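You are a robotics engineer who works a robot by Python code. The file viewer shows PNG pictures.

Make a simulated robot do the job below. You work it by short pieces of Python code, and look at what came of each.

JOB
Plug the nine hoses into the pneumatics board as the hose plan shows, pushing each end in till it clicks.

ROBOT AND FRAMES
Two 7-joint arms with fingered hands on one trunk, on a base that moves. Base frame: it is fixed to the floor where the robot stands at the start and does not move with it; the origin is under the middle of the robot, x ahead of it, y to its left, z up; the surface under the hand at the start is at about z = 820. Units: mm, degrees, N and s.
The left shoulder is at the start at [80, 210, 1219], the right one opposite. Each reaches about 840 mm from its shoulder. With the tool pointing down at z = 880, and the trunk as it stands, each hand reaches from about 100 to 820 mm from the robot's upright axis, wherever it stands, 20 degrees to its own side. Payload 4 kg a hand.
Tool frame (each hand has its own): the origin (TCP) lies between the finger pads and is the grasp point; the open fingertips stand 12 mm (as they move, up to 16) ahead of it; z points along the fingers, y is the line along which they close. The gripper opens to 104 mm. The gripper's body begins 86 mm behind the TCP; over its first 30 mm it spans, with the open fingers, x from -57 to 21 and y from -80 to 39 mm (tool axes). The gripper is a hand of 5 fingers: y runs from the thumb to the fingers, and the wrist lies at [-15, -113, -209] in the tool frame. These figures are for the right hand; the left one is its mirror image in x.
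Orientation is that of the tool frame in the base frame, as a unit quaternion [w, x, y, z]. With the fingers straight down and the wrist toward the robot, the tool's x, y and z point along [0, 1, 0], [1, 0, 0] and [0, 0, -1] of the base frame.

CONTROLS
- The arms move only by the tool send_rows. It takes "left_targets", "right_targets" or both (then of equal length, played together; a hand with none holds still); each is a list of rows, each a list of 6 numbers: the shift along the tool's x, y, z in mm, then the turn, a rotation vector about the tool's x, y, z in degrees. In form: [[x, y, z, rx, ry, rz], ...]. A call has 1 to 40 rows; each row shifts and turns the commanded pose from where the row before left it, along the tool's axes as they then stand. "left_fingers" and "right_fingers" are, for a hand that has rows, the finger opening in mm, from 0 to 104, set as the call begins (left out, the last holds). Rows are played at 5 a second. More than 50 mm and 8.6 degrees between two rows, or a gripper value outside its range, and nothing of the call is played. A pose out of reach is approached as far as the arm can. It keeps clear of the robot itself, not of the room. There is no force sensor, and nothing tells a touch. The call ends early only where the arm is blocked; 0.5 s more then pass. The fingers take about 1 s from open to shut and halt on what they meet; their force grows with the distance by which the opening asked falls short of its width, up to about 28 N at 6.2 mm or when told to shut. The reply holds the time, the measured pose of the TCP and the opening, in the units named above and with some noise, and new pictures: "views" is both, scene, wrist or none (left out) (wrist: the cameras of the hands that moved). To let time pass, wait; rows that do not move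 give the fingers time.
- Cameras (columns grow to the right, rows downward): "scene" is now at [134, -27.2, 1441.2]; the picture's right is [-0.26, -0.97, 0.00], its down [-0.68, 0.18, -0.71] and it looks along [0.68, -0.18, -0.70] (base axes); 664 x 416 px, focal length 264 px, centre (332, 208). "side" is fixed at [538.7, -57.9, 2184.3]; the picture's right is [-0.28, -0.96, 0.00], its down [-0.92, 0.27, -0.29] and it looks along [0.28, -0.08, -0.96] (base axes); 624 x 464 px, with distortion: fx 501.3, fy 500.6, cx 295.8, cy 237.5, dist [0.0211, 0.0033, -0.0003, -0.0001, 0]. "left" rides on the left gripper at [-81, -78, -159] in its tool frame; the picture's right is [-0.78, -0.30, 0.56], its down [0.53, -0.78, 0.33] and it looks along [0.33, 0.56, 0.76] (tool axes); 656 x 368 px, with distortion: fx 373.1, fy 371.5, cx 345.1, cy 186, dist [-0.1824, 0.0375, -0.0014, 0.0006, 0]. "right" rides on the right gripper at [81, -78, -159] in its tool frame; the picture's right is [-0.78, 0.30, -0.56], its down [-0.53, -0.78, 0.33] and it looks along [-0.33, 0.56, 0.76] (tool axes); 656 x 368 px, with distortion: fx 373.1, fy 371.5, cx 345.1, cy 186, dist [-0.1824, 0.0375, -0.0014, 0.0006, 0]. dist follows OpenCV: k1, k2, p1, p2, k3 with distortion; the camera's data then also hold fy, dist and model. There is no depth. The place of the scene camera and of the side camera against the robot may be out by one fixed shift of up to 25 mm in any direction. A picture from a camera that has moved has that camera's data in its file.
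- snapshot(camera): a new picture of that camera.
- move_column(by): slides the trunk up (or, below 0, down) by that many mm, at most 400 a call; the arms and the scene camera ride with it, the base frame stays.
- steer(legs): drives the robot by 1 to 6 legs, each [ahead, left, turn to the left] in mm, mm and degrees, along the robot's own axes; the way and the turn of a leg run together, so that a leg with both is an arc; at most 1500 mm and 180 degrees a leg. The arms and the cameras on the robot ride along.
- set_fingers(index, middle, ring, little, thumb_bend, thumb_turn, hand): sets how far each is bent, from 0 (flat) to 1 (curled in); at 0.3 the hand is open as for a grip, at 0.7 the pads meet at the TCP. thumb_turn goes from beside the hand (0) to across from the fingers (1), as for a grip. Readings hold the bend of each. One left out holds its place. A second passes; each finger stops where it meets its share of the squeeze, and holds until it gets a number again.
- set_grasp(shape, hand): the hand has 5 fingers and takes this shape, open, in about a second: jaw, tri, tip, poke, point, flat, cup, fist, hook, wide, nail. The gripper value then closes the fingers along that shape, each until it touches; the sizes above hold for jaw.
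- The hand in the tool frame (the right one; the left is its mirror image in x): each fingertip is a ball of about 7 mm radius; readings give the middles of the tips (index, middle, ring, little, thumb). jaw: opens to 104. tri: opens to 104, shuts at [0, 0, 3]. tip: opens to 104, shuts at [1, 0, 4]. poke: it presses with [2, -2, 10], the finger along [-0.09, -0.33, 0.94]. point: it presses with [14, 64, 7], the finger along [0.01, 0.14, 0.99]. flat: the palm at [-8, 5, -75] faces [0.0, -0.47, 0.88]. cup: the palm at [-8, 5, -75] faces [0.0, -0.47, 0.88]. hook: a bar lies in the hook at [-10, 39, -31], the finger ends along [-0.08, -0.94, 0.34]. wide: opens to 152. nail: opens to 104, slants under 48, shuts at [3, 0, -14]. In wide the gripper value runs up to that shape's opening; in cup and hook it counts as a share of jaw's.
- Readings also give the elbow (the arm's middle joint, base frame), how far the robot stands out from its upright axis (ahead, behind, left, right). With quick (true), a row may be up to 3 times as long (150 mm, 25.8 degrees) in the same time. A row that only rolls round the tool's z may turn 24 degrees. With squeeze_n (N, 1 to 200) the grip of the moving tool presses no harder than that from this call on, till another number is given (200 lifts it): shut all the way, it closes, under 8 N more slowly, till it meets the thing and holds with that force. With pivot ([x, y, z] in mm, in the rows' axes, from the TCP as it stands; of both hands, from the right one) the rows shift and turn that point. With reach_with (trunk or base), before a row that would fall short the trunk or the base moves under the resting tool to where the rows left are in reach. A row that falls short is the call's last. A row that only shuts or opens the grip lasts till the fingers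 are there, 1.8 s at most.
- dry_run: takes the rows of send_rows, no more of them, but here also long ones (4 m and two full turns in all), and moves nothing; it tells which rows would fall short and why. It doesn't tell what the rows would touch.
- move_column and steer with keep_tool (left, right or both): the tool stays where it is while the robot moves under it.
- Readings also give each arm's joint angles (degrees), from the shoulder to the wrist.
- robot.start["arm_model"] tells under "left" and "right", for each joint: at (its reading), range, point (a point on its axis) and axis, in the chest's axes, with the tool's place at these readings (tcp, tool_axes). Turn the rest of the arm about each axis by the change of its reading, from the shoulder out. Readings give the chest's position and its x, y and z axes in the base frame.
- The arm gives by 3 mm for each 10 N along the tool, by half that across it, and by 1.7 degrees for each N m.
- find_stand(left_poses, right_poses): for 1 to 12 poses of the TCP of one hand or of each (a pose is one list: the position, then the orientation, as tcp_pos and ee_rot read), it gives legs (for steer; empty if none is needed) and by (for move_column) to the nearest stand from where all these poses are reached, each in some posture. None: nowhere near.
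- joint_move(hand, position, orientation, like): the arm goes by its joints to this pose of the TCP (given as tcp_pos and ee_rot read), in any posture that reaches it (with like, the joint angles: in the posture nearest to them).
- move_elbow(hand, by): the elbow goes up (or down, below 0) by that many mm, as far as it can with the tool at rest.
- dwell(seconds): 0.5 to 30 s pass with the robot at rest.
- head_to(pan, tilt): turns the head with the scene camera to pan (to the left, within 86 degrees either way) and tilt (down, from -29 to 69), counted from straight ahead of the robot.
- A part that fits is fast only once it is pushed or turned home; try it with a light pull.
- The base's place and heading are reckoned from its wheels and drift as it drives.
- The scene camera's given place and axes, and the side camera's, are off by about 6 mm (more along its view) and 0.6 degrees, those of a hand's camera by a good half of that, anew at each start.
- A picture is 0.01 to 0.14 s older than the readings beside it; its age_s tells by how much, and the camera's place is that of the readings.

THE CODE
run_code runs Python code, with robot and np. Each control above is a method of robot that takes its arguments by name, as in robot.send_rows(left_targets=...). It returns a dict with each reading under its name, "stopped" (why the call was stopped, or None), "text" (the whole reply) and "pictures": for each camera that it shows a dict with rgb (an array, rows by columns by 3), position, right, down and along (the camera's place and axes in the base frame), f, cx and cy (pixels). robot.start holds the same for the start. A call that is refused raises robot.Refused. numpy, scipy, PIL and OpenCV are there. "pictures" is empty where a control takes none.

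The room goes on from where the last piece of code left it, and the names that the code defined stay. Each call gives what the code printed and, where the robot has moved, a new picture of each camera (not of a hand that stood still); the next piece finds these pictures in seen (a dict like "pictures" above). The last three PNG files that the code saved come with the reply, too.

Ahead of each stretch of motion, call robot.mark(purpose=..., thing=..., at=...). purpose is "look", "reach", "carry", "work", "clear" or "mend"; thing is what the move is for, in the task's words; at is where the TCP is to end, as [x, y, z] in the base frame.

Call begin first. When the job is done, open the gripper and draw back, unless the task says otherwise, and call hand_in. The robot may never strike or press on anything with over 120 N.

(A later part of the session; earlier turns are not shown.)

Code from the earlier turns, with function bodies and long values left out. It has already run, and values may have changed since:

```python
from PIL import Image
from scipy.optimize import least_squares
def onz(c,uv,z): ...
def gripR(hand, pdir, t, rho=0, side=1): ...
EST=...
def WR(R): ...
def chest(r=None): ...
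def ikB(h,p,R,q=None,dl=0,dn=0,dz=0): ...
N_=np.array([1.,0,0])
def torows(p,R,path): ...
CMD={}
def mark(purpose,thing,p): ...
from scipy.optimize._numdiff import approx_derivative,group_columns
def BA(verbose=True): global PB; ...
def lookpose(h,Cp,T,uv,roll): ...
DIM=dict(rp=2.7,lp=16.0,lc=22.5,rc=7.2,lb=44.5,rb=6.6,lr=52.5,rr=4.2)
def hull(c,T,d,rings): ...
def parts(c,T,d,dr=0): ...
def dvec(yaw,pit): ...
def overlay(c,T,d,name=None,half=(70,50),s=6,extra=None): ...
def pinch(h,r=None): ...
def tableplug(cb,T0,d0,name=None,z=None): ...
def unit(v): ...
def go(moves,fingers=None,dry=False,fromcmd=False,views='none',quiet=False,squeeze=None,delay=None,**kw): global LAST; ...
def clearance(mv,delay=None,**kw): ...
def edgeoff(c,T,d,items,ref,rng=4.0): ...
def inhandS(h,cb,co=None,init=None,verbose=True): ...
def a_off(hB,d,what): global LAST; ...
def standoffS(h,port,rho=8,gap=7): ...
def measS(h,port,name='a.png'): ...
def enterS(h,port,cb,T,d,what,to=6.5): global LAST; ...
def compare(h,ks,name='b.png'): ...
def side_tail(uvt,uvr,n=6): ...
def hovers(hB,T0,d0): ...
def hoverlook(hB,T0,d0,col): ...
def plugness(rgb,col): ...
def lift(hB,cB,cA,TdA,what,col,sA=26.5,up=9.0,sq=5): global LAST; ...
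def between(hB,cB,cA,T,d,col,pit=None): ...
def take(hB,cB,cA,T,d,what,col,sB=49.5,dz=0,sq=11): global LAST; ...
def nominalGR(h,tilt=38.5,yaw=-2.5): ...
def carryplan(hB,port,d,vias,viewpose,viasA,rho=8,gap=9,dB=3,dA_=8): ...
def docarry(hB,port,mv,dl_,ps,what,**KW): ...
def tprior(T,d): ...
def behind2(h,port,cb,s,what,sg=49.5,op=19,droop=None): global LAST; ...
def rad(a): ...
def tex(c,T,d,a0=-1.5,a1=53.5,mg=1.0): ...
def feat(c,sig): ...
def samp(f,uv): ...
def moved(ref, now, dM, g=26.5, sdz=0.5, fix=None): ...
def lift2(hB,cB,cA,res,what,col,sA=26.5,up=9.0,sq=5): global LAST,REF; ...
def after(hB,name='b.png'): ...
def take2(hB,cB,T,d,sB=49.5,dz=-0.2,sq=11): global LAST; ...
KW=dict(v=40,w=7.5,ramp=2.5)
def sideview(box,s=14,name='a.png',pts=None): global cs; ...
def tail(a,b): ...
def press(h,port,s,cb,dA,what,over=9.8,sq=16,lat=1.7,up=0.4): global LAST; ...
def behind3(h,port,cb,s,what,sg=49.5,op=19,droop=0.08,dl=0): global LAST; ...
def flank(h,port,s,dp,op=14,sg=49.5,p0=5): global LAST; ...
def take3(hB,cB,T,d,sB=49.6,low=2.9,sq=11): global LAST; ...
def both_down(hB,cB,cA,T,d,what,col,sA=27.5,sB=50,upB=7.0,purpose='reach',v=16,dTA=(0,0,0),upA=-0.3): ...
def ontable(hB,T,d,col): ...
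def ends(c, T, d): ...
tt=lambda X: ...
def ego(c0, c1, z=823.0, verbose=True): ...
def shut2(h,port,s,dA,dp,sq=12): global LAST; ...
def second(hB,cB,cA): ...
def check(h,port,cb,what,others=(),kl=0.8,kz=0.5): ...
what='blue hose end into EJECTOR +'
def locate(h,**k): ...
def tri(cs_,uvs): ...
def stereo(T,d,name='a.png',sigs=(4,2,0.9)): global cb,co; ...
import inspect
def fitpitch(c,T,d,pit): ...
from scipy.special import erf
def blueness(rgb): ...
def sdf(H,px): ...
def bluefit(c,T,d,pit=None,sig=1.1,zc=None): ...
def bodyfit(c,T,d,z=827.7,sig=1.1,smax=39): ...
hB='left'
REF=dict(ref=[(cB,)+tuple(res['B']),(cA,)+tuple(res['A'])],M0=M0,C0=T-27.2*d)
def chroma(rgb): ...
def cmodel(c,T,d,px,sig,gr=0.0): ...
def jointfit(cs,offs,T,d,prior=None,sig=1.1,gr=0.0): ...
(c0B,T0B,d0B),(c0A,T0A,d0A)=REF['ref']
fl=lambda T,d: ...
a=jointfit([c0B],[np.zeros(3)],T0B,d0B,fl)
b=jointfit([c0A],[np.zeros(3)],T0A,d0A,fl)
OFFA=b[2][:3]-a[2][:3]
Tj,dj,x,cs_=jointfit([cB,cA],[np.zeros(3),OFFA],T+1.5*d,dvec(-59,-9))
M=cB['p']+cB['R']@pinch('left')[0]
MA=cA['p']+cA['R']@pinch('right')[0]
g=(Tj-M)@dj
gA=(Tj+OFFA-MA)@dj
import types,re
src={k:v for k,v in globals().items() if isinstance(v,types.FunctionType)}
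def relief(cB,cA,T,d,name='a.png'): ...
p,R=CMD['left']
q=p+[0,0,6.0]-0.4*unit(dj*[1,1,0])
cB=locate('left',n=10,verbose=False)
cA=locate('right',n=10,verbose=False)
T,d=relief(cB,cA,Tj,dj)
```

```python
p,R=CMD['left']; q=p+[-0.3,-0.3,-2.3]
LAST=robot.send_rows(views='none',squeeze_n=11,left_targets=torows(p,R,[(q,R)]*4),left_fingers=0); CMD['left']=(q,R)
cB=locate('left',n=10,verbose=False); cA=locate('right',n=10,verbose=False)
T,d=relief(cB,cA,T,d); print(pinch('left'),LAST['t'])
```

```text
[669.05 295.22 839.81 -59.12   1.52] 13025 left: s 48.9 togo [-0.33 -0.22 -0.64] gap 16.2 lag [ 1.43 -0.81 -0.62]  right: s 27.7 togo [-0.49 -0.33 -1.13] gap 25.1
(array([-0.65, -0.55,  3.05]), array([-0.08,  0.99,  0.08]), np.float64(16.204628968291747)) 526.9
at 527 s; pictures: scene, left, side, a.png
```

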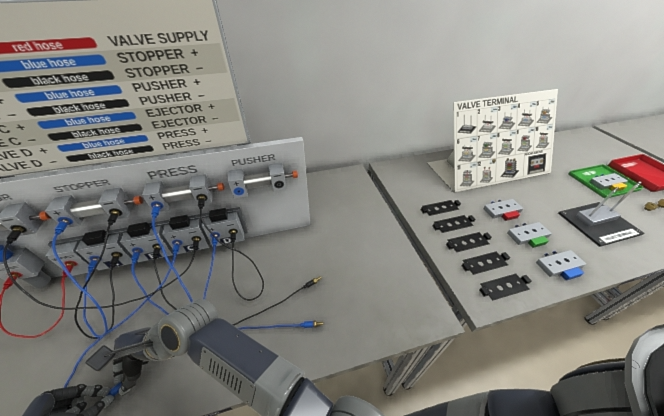

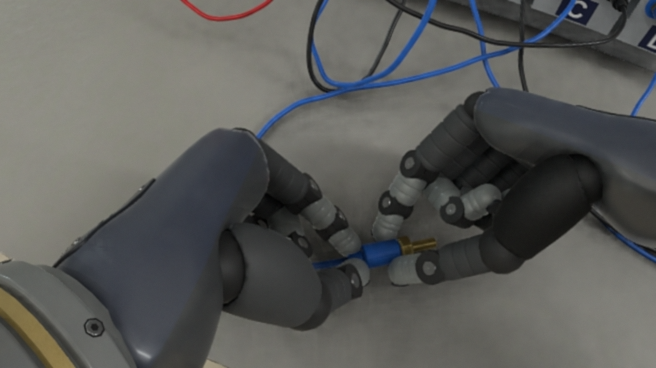

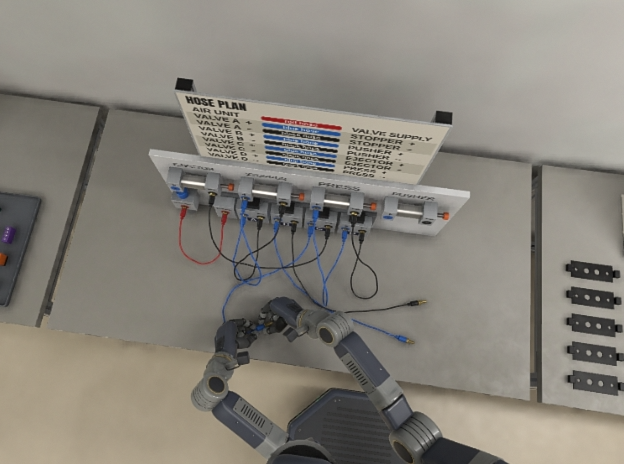

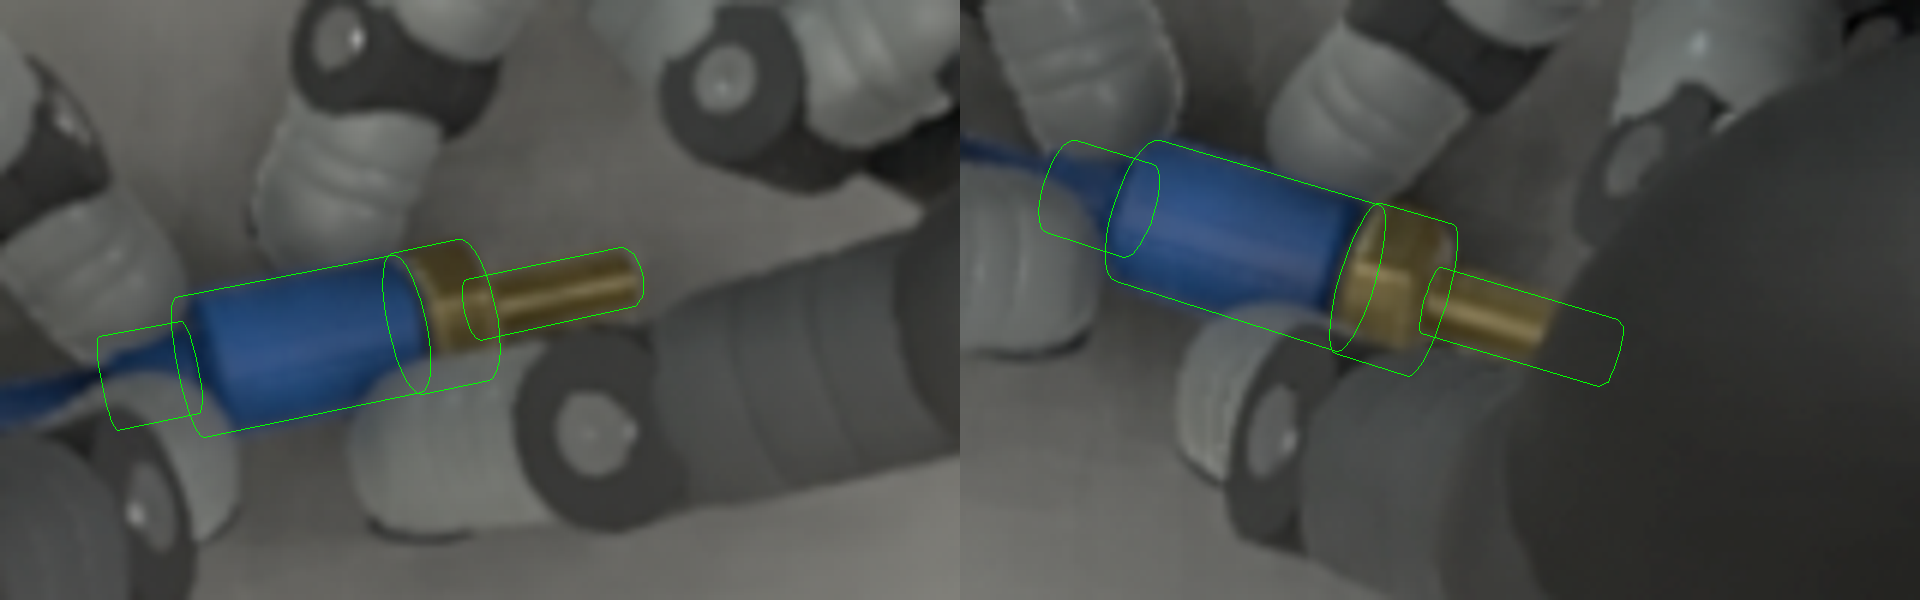

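```python
h=hB='left'; port='E+'
view=lookpose('right',PB['E+']+np.array([-240,-370,150.]),PB['E+']-25*N_,(190,130),10)
mv,dl_,ps=carryplan(hB,port,d,[((675,400,915),0.3),((735,515,995),0.7),((835,550,1040),0.97)],view,[((735,240,950),0.35),((800,245,1035),0.75)],rho=8,dB=2,dA_=3,gap=10)
print(ps,view[0],dl_)
clearance(mv,dl_,**KW)
print(go(mv,fromcmd=True,delay=dl_,dry=True,**KW))
```

```text
[ 890.6   550.02 1036.82] [ 848.64  259.51 1077.75] {'left': 2, 'right': 3}
rows 16 hand gap [5, 5, 5, 11, 24, 46, 81, 125, 165, 195, 217, 228, 219, 208, 196, 182, 176] 
  board gap [195, 195, 195, 195, 195, 190, 179, 162, 143, 123, 104, 83, 64, 51, 44, 44, 44]
every row is in reach
left fingertips at the last pose, as now bent (base frame): [[1050.0, 128.0, 1034.0], [1010.0, 137.0, 1072.0], [992.0, 140.0, 1069.0], [980.0, 144.0, 1067.0], [1042.0, 113.0, 1037.0]]
right fingertips at the last pose, as now bent (base frame): [[897.0, -121.0, 1081.0], [862.0, -160.0, 1112.0], [862.0, -178.0, 1108.0], [862.0, -190.0, 1107.0], [876.0, -124.0, 1068.0]]
at 527 s; pictures: scene, side
```

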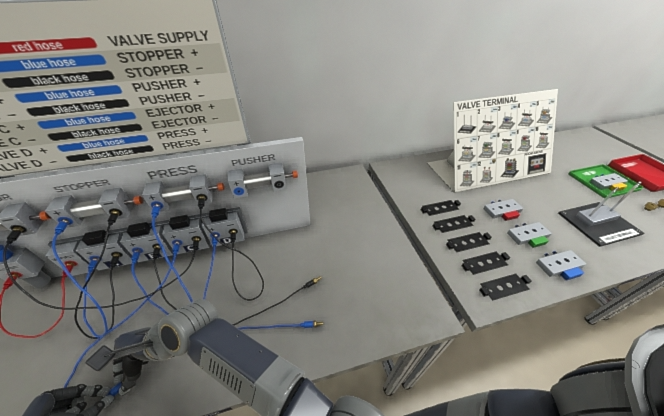

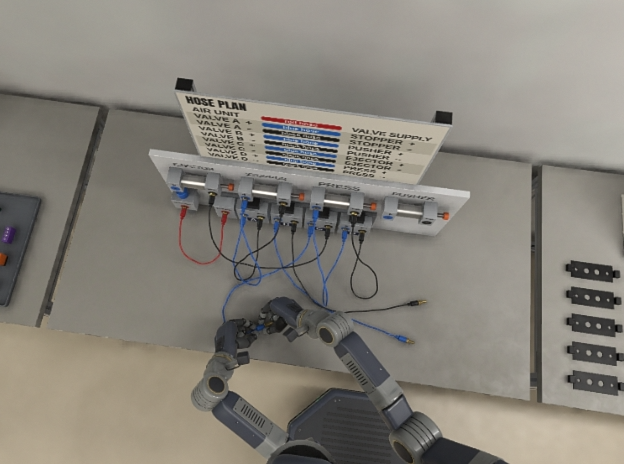

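```python
dl_={'left':2,'right':6}
clearance(mv,dl_,**KW)
cb,T,d=docarry(hB,port,mv,dl_,ps,what,**KW)
```

```text
rows 17 hand gap [5, 5, 5, 11, 27, 51, 73, 96, 124, 160, 197, 221, 227, 223, 203, 186, 177, 176] 
  board gap [195, 195, 195, 195, 195, 195, 195, 195, 190, 179, 162, 143, 123, 104, 82, 59, 48, 44]
Traceback (most recent call last):
  File "code276", line 3, in <module>
    cb,T,d=docarry(hB,port,mv,dl_,ps,what,**KW)
           ~~~~~~~^^^^^^^^^^^^^^^^^^^^^^^^^^^^^
  File "code158", line 3, in docarry
    cb=locate(hB,n=5,verbose=False); T,d=inhandS(hB,cb); return measS(hB,port)
                                         ~~~~~~~^^^^^^^
  File "code144", line 11, in inhandS
    if pinch(h)[2]<15: raise RuntimeError('pinch gap %.1f: plug lost?'%pinch(h)[2])
                       ^^^^^^^^^^^^^^^^^^^^^^^^^^^^^^^^^^^^^^^^^^^^^^^^^^^^^^^^^^^^
RuntimeError: pinch gap 9.5: plug lost?
at 534 s; pictures: scene, right, left, side
```

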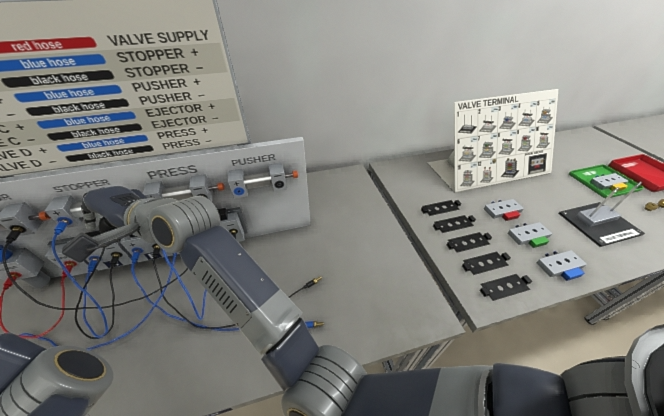

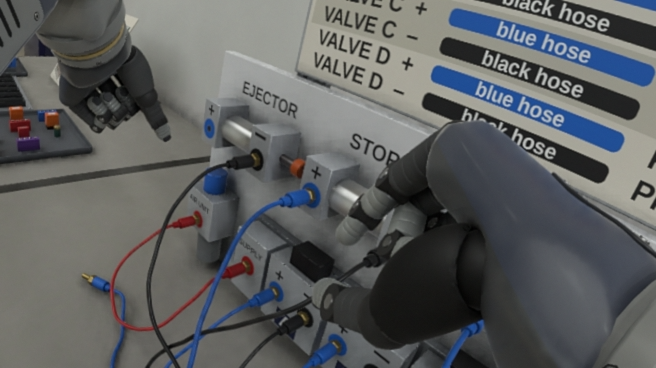

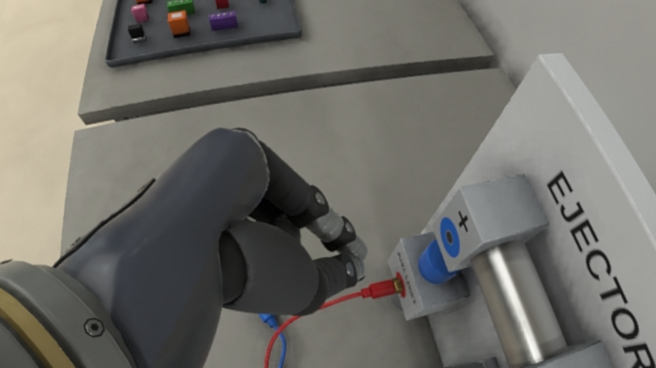

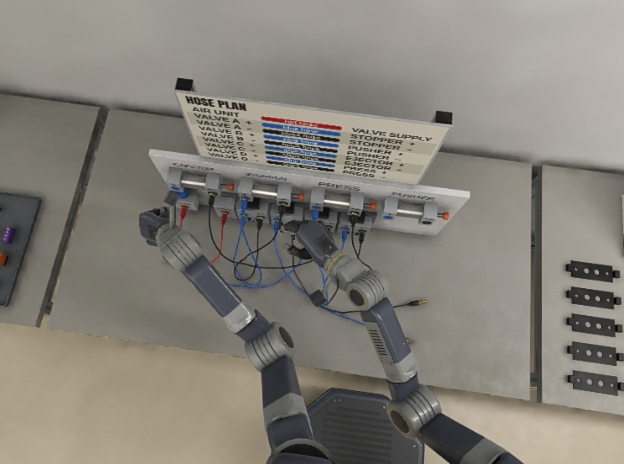

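```python
cA=locate('right',n=10,verbose=False); cB=locate('left',n=6,verbose=False)
print(list(cA['obs']),list(cB['obs']))
im=Image.fromarray((255*(cA['rgb']/255.)**0.75).astype(np.uint8)).crop((50,230,190,368)).resize((1120,1104),Image.BICUBIC); im.save('a.png')
im=Image.fromarray((255*(cB['rgb']/255.)**0.75).astype(np.uint8)).crop((220,280,340,368)).resize((960,704),Image.BICUBIC); im.save('b.png')
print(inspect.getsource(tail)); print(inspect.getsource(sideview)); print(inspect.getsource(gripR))
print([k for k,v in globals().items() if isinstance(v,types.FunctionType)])
```

```text
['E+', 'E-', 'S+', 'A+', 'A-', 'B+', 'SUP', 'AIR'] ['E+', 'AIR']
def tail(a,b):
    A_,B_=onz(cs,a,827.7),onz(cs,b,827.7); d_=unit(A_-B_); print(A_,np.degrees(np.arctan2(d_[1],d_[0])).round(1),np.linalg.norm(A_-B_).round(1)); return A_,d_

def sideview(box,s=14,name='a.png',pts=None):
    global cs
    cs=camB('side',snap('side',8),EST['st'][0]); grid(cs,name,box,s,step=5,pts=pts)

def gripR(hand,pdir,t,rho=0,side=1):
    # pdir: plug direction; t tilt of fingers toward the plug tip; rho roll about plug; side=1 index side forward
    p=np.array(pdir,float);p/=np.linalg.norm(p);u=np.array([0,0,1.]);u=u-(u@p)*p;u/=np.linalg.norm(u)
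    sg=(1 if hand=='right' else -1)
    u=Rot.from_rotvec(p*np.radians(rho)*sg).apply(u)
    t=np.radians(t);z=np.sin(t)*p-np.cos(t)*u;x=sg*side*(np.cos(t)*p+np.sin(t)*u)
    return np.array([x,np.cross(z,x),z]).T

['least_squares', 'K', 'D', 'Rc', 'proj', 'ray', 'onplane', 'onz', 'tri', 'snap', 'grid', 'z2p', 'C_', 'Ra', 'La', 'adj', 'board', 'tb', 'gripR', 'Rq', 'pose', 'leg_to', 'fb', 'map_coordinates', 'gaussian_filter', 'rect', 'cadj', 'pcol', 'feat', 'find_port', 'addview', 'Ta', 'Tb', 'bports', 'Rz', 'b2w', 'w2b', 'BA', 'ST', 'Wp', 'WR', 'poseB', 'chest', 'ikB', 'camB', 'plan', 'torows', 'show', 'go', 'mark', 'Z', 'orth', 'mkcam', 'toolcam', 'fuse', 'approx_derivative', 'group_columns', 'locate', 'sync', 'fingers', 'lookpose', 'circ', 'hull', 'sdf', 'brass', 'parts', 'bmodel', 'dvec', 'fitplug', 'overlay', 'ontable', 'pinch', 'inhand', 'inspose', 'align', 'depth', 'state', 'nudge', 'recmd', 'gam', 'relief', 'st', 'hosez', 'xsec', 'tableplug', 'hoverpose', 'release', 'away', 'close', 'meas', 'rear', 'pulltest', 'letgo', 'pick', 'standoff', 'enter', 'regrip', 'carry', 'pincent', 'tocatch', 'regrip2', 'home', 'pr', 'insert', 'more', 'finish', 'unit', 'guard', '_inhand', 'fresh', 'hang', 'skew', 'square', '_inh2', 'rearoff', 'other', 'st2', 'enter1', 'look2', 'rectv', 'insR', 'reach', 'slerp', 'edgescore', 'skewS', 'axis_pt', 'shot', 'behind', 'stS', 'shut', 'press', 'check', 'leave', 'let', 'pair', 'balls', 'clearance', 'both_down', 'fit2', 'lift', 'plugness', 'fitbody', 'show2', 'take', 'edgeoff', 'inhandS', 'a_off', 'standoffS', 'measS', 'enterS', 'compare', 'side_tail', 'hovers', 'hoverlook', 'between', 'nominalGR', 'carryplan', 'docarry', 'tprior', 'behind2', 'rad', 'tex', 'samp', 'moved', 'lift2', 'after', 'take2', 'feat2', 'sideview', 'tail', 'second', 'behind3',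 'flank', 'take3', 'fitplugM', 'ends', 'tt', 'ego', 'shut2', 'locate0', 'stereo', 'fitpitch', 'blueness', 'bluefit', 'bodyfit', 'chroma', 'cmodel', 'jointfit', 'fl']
at 541 s; pictures: a.png, b.png
```

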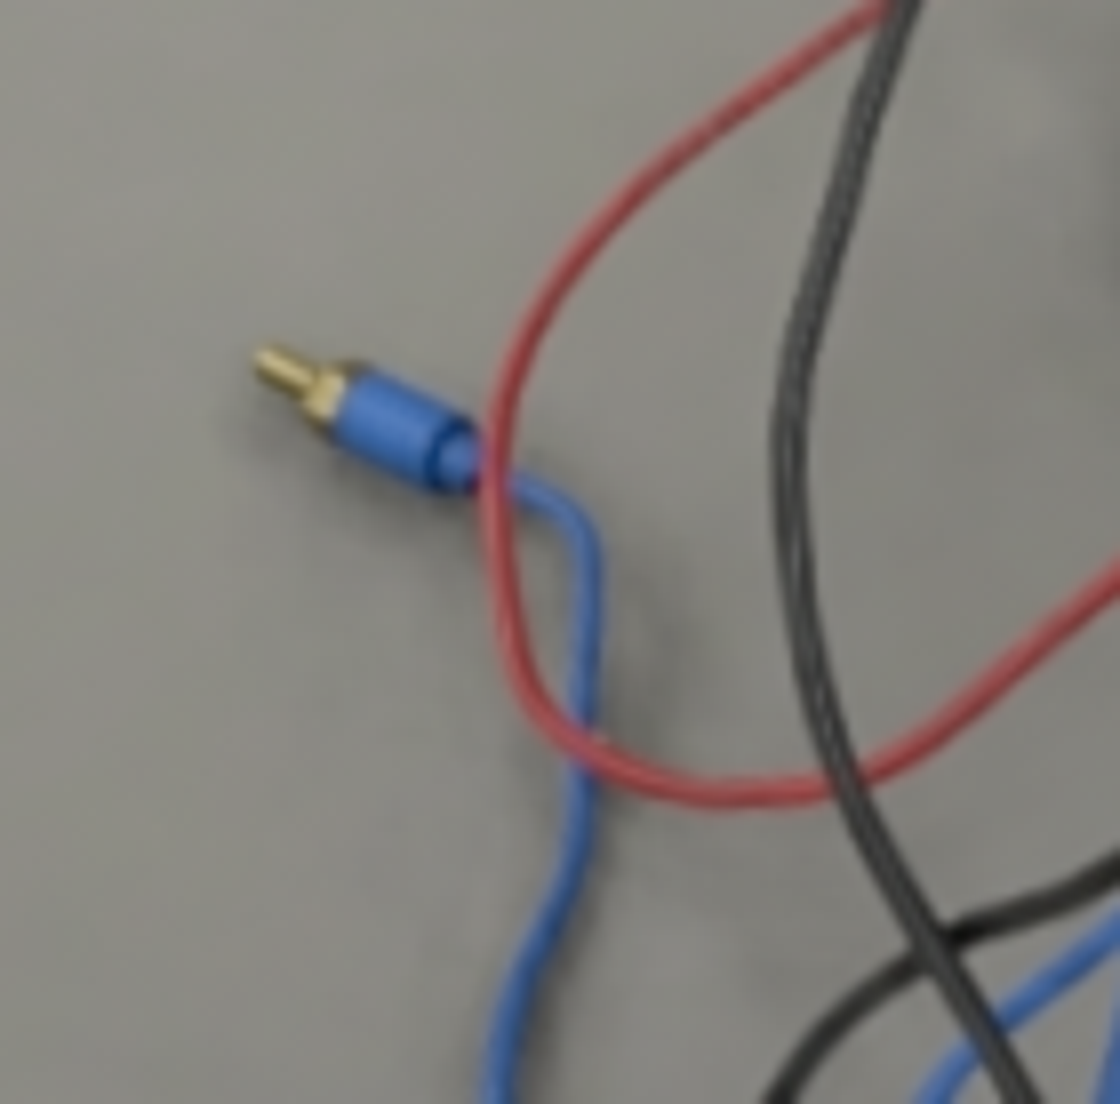

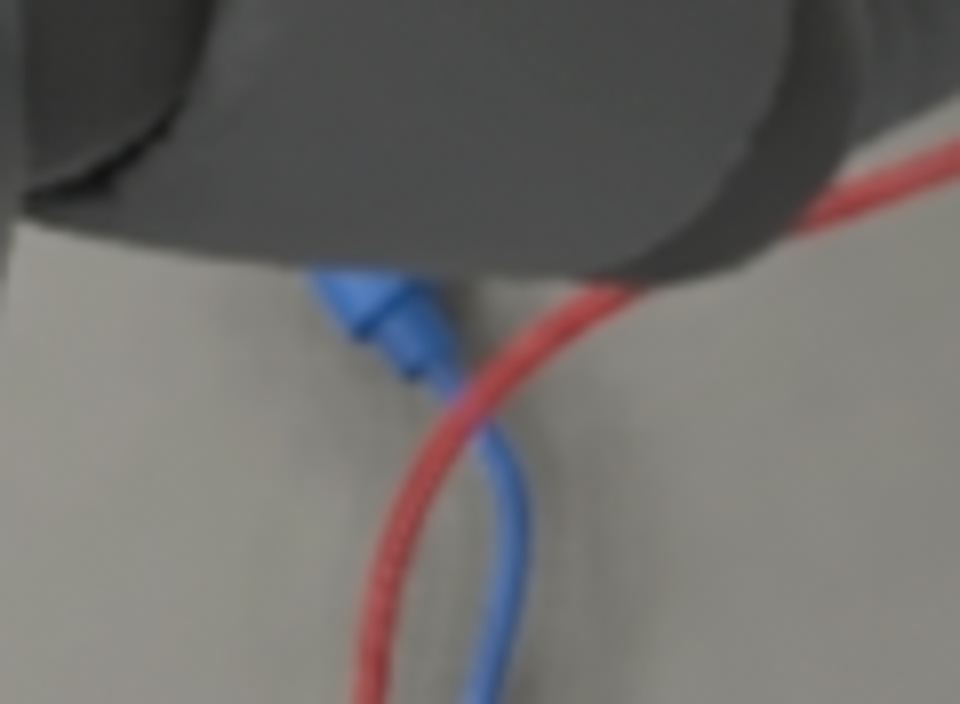

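```python
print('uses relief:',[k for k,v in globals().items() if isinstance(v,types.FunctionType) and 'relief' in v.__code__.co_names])
A_=onz(cA,(50+255/8-.5,230+357/8-.5),827.7); B_=onz(cA,(50+480/8-.5,230+470/8-.5),827.7); print(A_,B_,np.linalg.norm(A_-B_))
T0,d0,info=tableplug(cA,A_,unit(A_-B_)); print(T0,np.degrees(np.arctan2(d0[1],d0[0])),info)
Image.fromarray(np.hstack([overlay(cA,T0,d0,half=(50,40),s=8),overlay(cB,T0,d0,half=(50,40),s=8)])).save('a.png')
for uv in [(122,295),(124,310),(122,340),(112,367)]: print('hose',onz(cA,uv,823.5))
sideview((140,170,400,340),s=6,name='b.png')
print(PB['AIR'],PB['SUP'],PB['C+'])
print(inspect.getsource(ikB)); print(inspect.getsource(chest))
```

```text
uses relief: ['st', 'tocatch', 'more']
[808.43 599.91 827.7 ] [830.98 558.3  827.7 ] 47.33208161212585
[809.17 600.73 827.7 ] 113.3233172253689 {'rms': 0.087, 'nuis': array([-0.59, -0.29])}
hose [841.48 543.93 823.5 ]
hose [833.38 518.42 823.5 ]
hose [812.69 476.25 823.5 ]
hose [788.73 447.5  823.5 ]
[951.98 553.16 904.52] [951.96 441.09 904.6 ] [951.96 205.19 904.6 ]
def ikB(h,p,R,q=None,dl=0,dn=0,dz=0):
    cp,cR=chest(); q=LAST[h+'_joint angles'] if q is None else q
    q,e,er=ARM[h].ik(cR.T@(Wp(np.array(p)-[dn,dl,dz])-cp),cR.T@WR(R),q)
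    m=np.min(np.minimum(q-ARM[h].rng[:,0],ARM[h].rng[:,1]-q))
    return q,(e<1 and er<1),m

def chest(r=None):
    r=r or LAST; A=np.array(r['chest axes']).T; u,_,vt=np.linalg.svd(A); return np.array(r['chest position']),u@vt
at 545 s; pictures: a.png, b.png
```

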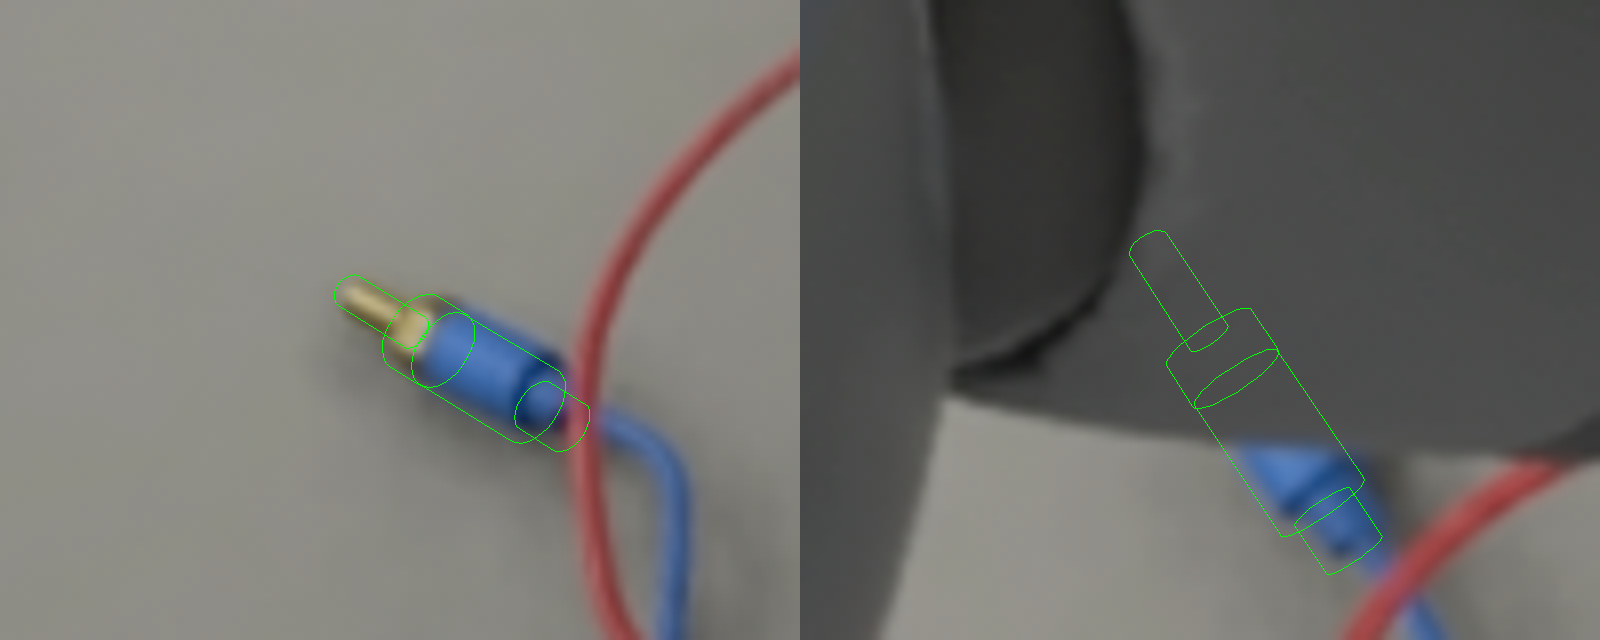

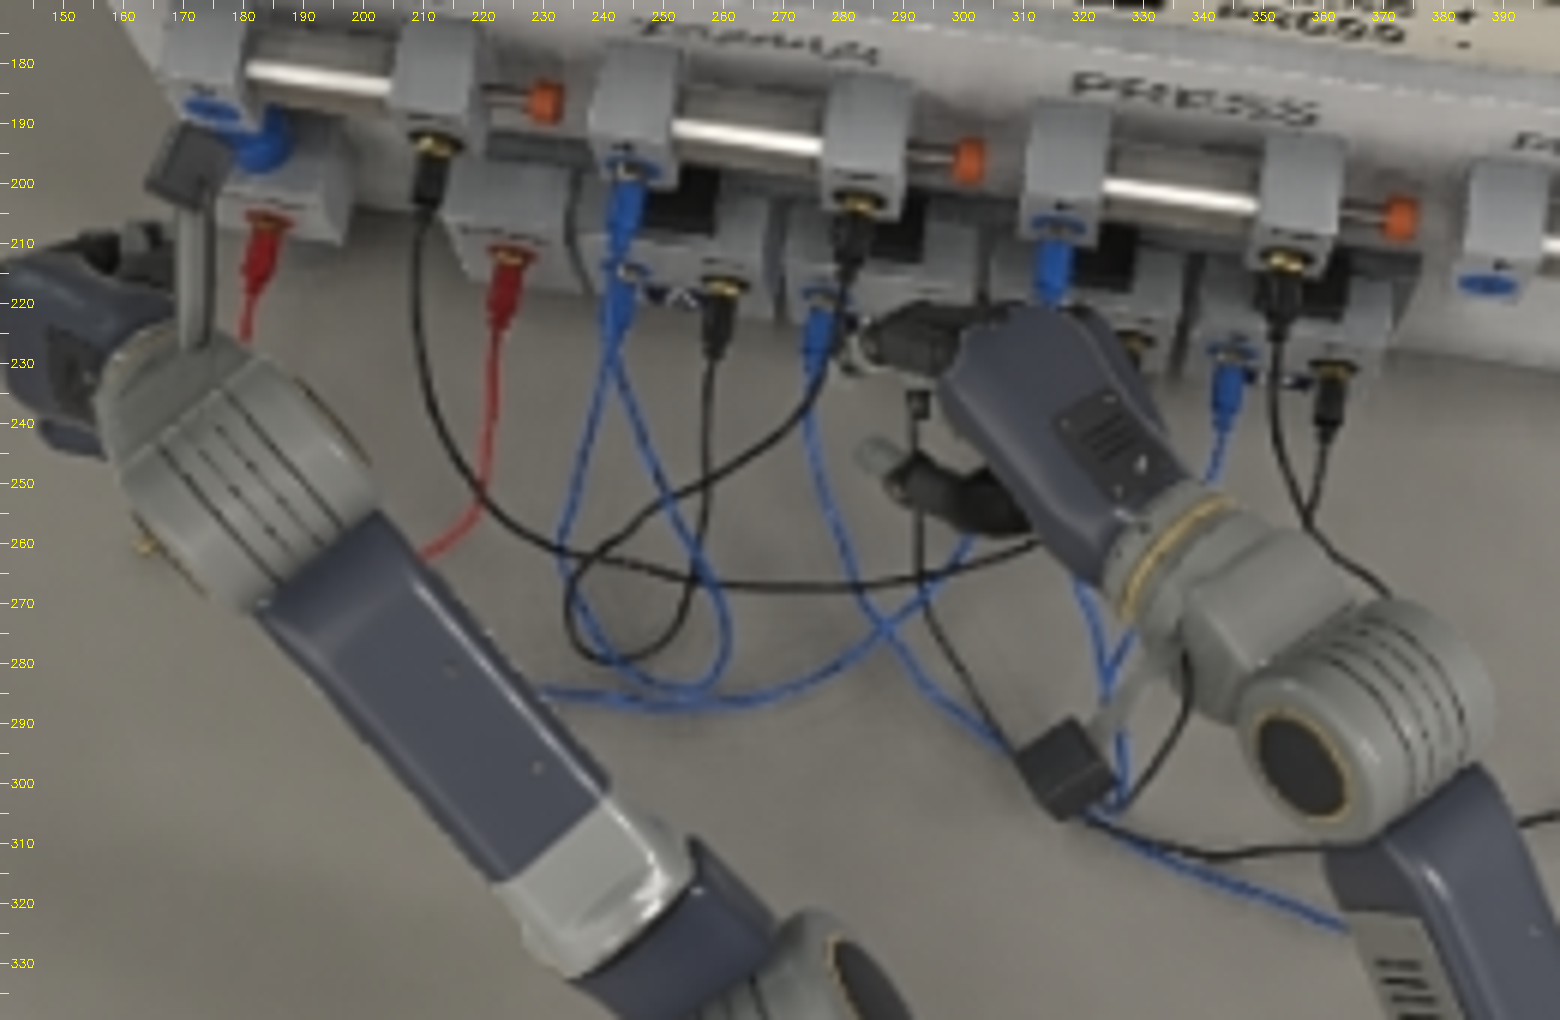

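```python
relief2=relief; relief=src['relief']
import linecache
def findsrc(pat,ctx=0):
    out=[]
    for k,v in linecache.cache.items():
        if k.startswith('code') and len(v)>2:
            for i,l in enumerate(v[2]):
                if re.search(pat,l): out.append((k,i))
    return out
print(findsrc(r'^def sdf'),findsrc(r'robot\.steer'),findsrc(r'STAND\s*='))
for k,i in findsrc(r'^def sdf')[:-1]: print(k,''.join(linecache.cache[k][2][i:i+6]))
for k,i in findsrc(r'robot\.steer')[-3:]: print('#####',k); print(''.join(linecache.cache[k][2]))
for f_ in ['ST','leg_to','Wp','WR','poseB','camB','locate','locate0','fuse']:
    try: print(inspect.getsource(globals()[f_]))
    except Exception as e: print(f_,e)
print(EST)
```

```text
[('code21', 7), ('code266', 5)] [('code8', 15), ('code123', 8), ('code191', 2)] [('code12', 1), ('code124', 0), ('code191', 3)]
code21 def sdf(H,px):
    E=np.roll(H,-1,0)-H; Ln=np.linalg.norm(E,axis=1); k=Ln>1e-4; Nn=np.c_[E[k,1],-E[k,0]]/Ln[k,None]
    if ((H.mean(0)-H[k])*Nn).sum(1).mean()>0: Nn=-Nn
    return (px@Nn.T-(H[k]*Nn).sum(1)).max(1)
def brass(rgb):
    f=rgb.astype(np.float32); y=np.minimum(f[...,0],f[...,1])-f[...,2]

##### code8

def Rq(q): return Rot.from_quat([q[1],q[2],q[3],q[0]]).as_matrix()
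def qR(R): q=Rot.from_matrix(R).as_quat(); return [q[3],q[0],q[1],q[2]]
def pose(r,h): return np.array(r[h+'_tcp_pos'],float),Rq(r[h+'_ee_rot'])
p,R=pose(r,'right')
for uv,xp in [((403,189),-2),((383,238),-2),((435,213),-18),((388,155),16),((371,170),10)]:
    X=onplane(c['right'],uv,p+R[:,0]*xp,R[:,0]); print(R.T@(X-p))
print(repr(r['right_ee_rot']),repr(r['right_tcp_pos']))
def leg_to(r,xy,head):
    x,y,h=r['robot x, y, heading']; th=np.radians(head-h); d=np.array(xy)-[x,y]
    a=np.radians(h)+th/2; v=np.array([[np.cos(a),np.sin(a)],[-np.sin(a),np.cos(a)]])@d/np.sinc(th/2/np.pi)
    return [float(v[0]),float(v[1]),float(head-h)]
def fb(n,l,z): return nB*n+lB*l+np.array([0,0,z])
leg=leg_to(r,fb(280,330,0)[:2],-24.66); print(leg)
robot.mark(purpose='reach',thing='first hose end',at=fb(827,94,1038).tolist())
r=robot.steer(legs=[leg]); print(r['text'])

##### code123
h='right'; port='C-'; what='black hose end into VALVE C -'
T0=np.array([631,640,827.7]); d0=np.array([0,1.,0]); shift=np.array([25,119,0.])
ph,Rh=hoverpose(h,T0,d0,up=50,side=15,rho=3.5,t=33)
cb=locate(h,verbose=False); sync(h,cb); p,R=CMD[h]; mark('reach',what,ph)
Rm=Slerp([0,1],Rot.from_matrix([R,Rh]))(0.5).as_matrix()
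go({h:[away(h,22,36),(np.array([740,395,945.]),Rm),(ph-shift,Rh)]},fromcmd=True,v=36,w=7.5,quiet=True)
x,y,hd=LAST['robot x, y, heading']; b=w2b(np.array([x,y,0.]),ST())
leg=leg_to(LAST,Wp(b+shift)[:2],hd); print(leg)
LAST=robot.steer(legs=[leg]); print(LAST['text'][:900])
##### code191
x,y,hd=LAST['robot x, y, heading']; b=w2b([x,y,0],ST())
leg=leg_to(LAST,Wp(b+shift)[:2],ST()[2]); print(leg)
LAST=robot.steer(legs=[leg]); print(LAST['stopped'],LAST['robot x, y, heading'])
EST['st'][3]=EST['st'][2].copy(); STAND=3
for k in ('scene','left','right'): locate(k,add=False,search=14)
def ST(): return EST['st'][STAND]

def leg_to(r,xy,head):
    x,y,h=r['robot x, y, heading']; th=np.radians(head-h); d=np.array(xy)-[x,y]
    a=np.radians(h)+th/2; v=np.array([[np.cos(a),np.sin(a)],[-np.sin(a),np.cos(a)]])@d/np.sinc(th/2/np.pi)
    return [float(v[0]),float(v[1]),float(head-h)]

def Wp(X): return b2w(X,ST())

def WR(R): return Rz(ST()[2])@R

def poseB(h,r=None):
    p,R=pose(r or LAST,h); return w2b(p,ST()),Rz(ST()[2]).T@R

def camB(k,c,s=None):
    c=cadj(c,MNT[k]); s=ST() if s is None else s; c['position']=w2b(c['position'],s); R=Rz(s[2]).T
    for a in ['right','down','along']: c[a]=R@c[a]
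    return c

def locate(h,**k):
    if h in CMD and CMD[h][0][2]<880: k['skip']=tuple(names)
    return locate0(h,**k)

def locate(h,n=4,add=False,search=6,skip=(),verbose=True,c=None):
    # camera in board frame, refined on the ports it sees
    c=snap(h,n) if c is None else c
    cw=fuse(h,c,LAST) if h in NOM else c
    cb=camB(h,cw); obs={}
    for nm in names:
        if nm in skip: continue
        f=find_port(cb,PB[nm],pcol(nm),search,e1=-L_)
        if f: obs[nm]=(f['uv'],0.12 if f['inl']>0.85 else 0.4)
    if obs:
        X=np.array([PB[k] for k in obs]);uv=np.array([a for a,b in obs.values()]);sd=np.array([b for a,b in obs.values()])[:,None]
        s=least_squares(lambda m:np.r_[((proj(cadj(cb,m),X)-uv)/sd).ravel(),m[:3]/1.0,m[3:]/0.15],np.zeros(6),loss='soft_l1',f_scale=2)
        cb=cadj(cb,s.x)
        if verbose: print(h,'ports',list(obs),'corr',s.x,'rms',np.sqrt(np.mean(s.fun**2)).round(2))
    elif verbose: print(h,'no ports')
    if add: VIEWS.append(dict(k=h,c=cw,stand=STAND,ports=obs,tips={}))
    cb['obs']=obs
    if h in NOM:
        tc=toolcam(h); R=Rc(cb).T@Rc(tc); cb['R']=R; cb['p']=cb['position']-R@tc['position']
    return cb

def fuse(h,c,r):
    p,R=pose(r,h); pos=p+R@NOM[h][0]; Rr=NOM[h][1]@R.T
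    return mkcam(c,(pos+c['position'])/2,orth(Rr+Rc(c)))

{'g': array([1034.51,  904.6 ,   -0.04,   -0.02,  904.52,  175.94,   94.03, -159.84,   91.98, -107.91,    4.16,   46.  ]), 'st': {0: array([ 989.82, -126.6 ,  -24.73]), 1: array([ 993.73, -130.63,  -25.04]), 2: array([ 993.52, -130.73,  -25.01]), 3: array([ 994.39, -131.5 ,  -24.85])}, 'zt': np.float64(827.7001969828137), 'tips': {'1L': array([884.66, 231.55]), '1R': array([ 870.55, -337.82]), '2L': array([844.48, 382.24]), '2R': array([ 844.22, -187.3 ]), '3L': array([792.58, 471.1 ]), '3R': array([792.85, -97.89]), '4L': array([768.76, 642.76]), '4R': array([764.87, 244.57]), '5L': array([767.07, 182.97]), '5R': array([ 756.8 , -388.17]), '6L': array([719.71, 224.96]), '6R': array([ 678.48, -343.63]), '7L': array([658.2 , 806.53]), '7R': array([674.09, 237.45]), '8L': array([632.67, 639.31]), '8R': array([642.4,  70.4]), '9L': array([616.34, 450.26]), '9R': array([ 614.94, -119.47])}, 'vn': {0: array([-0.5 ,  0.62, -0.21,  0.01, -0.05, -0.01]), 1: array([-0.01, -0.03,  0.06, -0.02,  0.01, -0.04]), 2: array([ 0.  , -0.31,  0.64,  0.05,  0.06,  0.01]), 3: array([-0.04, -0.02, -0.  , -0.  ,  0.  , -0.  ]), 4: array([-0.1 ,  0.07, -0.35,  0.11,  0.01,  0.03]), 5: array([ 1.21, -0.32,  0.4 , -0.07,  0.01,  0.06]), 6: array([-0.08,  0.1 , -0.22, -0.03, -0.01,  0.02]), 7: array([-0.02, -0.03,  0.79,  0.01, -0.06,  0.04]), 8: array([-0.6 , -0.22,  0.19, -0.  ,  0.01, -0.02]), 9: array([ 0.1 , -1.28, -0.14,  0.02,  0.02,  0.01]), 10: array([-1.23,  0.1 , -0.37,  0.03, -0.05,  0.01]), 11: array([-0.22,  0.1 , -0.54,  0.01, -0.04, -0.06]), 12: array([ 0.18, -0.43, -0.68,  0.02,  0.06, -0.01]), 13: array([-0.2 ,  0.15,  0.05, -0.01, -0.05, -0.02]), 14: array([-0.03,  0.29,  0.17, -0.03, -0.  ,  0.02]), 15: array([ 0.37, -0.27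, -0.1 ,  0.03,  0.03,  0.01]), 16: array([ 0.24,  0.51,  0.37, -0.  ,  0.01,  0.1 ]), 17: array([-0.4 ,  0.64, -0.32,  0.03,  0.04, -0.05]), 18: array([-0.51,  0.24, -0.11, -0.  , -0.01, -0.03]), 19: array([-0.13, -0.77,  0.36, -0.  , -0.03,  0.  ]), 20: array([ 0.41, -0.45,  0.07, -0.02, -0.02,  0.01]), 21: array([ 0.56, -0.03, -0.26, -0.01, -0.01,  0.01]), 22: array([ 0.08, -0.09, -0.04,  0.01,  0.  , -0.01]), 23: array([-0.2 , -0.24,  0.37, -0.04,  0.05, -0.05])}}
at 545 s; pictures: none, as the robot has not moved
```

```python
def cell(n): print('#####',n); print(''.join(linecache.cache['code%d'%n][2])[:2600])
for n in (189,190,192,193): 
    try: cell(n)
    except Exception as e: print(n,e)
print(findsrc(r'hovers\('))
print(findsrc(r'carryplan\('))
```

```text
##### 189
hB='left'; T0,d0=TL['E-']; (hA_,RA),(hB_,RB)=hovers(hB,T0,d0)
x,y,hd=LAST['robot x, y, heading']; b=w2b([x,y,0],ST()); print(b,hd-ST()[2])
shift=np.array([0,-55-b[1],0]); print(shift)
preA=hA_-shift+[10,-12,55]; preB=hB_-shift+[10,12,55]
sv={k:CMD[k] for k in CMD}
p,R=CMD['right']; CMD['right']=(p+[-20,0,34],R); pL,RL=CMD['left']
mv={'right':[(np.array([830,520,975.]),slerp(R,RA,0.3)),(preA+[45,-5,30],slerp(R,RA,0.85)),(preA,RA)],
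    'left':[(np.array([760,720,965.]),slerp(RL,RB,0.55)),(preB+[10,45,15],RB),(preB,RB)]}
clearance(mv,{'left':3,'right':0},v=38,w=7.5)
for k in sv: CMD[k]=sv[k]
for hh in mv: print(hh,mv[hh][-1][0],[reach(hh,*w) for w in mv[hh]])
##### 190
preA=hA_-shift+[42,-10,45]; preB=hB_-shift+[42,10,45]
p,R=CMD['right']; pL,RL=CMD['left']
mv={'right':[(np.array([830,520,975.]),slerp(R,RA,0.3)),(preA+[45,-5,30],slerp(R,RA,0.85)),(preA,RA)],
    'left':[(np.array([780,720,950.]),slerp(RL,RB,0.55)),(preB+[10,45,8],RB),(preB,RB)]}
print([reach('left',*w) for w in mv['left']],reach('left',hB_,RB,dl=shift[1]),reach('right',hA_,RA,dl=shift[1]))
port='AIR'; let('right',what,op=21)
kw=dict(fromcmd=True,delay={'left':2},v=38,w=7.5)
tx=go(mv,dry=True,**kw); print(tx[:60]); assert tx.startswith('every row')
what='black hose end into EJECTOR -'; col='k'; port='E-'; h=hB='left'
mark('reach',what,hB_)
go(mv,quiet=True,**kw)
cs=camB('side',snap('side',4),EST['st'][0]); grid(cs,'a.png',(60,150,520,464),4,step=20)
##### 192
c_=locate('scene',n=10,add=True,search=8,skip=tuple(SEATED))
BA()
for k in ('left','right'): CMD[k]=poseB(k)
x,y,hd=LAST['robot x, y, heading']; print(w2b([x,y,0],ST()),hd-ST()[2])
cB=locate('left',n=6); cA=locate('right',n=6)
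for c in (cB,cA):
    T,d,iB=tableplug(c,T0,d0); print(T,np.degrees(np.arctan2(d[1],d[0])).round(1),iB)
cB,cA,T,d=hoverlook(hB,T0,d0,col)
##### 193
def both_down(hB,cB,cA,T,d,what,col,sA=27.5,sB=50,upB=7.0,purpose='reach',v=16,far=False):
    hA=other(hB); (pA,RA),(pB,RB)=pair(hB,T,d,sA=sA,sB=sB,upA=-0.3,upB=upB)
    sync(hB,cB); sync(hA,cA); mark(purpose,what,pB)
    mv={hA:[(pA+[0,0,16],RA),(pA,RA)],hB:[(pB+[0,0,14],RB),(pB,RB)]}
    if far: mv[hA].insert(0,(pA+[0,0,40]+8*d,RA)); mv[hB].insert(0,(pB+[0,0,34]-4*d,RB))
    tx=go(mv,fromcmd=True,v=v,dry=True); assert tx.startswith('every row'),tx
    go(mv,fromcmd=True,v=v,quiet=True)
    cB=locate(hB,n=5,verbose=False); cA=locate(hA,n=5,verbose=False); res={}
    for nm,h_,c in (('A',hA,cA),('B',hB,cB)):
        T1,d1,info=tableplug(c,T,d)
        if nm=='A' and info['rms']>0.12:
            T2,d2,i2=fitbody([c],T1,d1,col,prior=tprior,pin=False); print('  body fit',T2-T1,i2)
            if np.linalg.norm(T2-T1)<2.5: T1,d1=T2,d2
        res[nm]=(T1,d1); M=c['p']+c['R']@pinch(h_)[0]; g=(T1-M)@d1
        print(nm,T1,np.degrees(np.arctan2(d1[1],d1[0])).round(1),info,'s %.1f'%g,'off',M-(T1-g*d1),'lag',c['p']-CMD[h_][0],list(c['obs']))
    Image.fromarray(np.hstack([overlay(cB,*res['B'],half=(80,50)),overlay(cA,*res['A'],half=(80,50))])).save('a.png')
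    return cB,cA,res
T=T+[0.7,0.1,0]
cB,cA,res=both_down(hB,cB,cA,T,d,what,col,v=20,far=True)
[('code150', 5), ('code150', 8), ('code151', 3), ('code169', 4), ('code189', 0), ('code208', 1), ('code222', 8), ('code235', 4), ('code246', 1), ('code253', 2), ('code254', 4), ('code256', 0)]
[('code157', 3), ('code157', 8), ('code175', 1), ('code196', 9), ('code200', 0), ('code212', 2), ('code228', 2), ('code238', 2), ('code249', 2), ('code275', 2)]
at 545 s; pictures: none, as the robot has not moved
```

```python
TE,dE=T0.copy(),d0.copy()
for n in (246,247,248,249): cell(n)
sideview((340,270,450,360),s=14)
```

```text
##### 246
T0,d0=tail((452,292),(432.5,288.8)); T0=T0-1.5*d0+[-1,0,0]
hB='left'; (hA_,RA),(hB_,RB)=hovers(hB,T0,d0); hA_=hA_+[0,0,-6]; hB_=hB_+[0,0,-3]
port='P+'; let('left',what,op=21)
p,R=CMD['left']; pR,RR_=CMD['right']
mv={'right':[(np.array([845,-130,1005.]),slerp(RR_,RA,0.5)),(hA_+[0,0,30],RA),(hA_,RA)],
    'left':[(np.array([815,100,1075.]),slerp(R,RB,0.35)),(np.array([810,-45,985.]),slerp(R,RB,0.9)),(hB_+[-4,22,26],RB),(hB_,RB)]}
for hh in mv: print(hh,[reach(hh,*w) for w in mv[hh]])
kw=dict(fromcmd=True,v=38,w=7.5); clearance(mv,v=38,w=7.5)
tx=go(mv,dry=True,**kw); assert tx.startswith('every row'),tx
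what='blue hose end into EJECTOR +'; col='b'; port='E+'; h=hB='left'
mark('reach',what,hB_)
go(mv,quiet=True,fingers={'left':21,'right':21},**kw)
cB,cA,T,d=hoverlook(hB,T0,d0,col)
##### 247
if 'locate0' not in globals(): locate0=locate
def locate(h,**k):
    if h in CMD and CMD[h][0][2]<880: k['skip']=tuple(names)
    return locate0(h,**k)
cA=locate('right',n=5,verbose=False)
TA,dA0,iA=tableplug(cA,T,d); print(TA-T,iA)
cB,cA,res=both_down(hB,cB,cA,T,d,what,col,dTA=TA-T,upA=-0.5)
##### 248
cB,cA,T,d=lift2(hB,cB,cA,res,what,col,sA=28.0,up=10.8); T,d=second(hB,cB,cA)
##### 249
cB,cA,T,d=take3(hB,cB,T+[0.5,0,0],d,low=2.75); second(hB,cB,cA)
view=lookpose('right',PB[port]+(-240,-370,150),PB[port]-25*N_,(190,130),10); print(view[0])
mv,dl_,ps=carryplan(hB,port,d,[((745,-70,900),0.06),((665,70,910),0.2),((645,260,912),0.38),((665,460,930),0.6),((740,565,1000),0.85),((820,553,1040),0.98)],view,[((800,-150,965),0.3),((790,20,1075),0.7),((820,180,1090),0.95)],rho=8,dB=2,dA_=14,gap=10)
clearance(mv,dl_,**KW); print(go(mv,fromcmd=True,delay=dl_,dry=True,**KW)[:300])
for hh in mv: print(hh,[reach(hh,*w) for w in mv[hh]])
at 550 s; pictures: a.png
```

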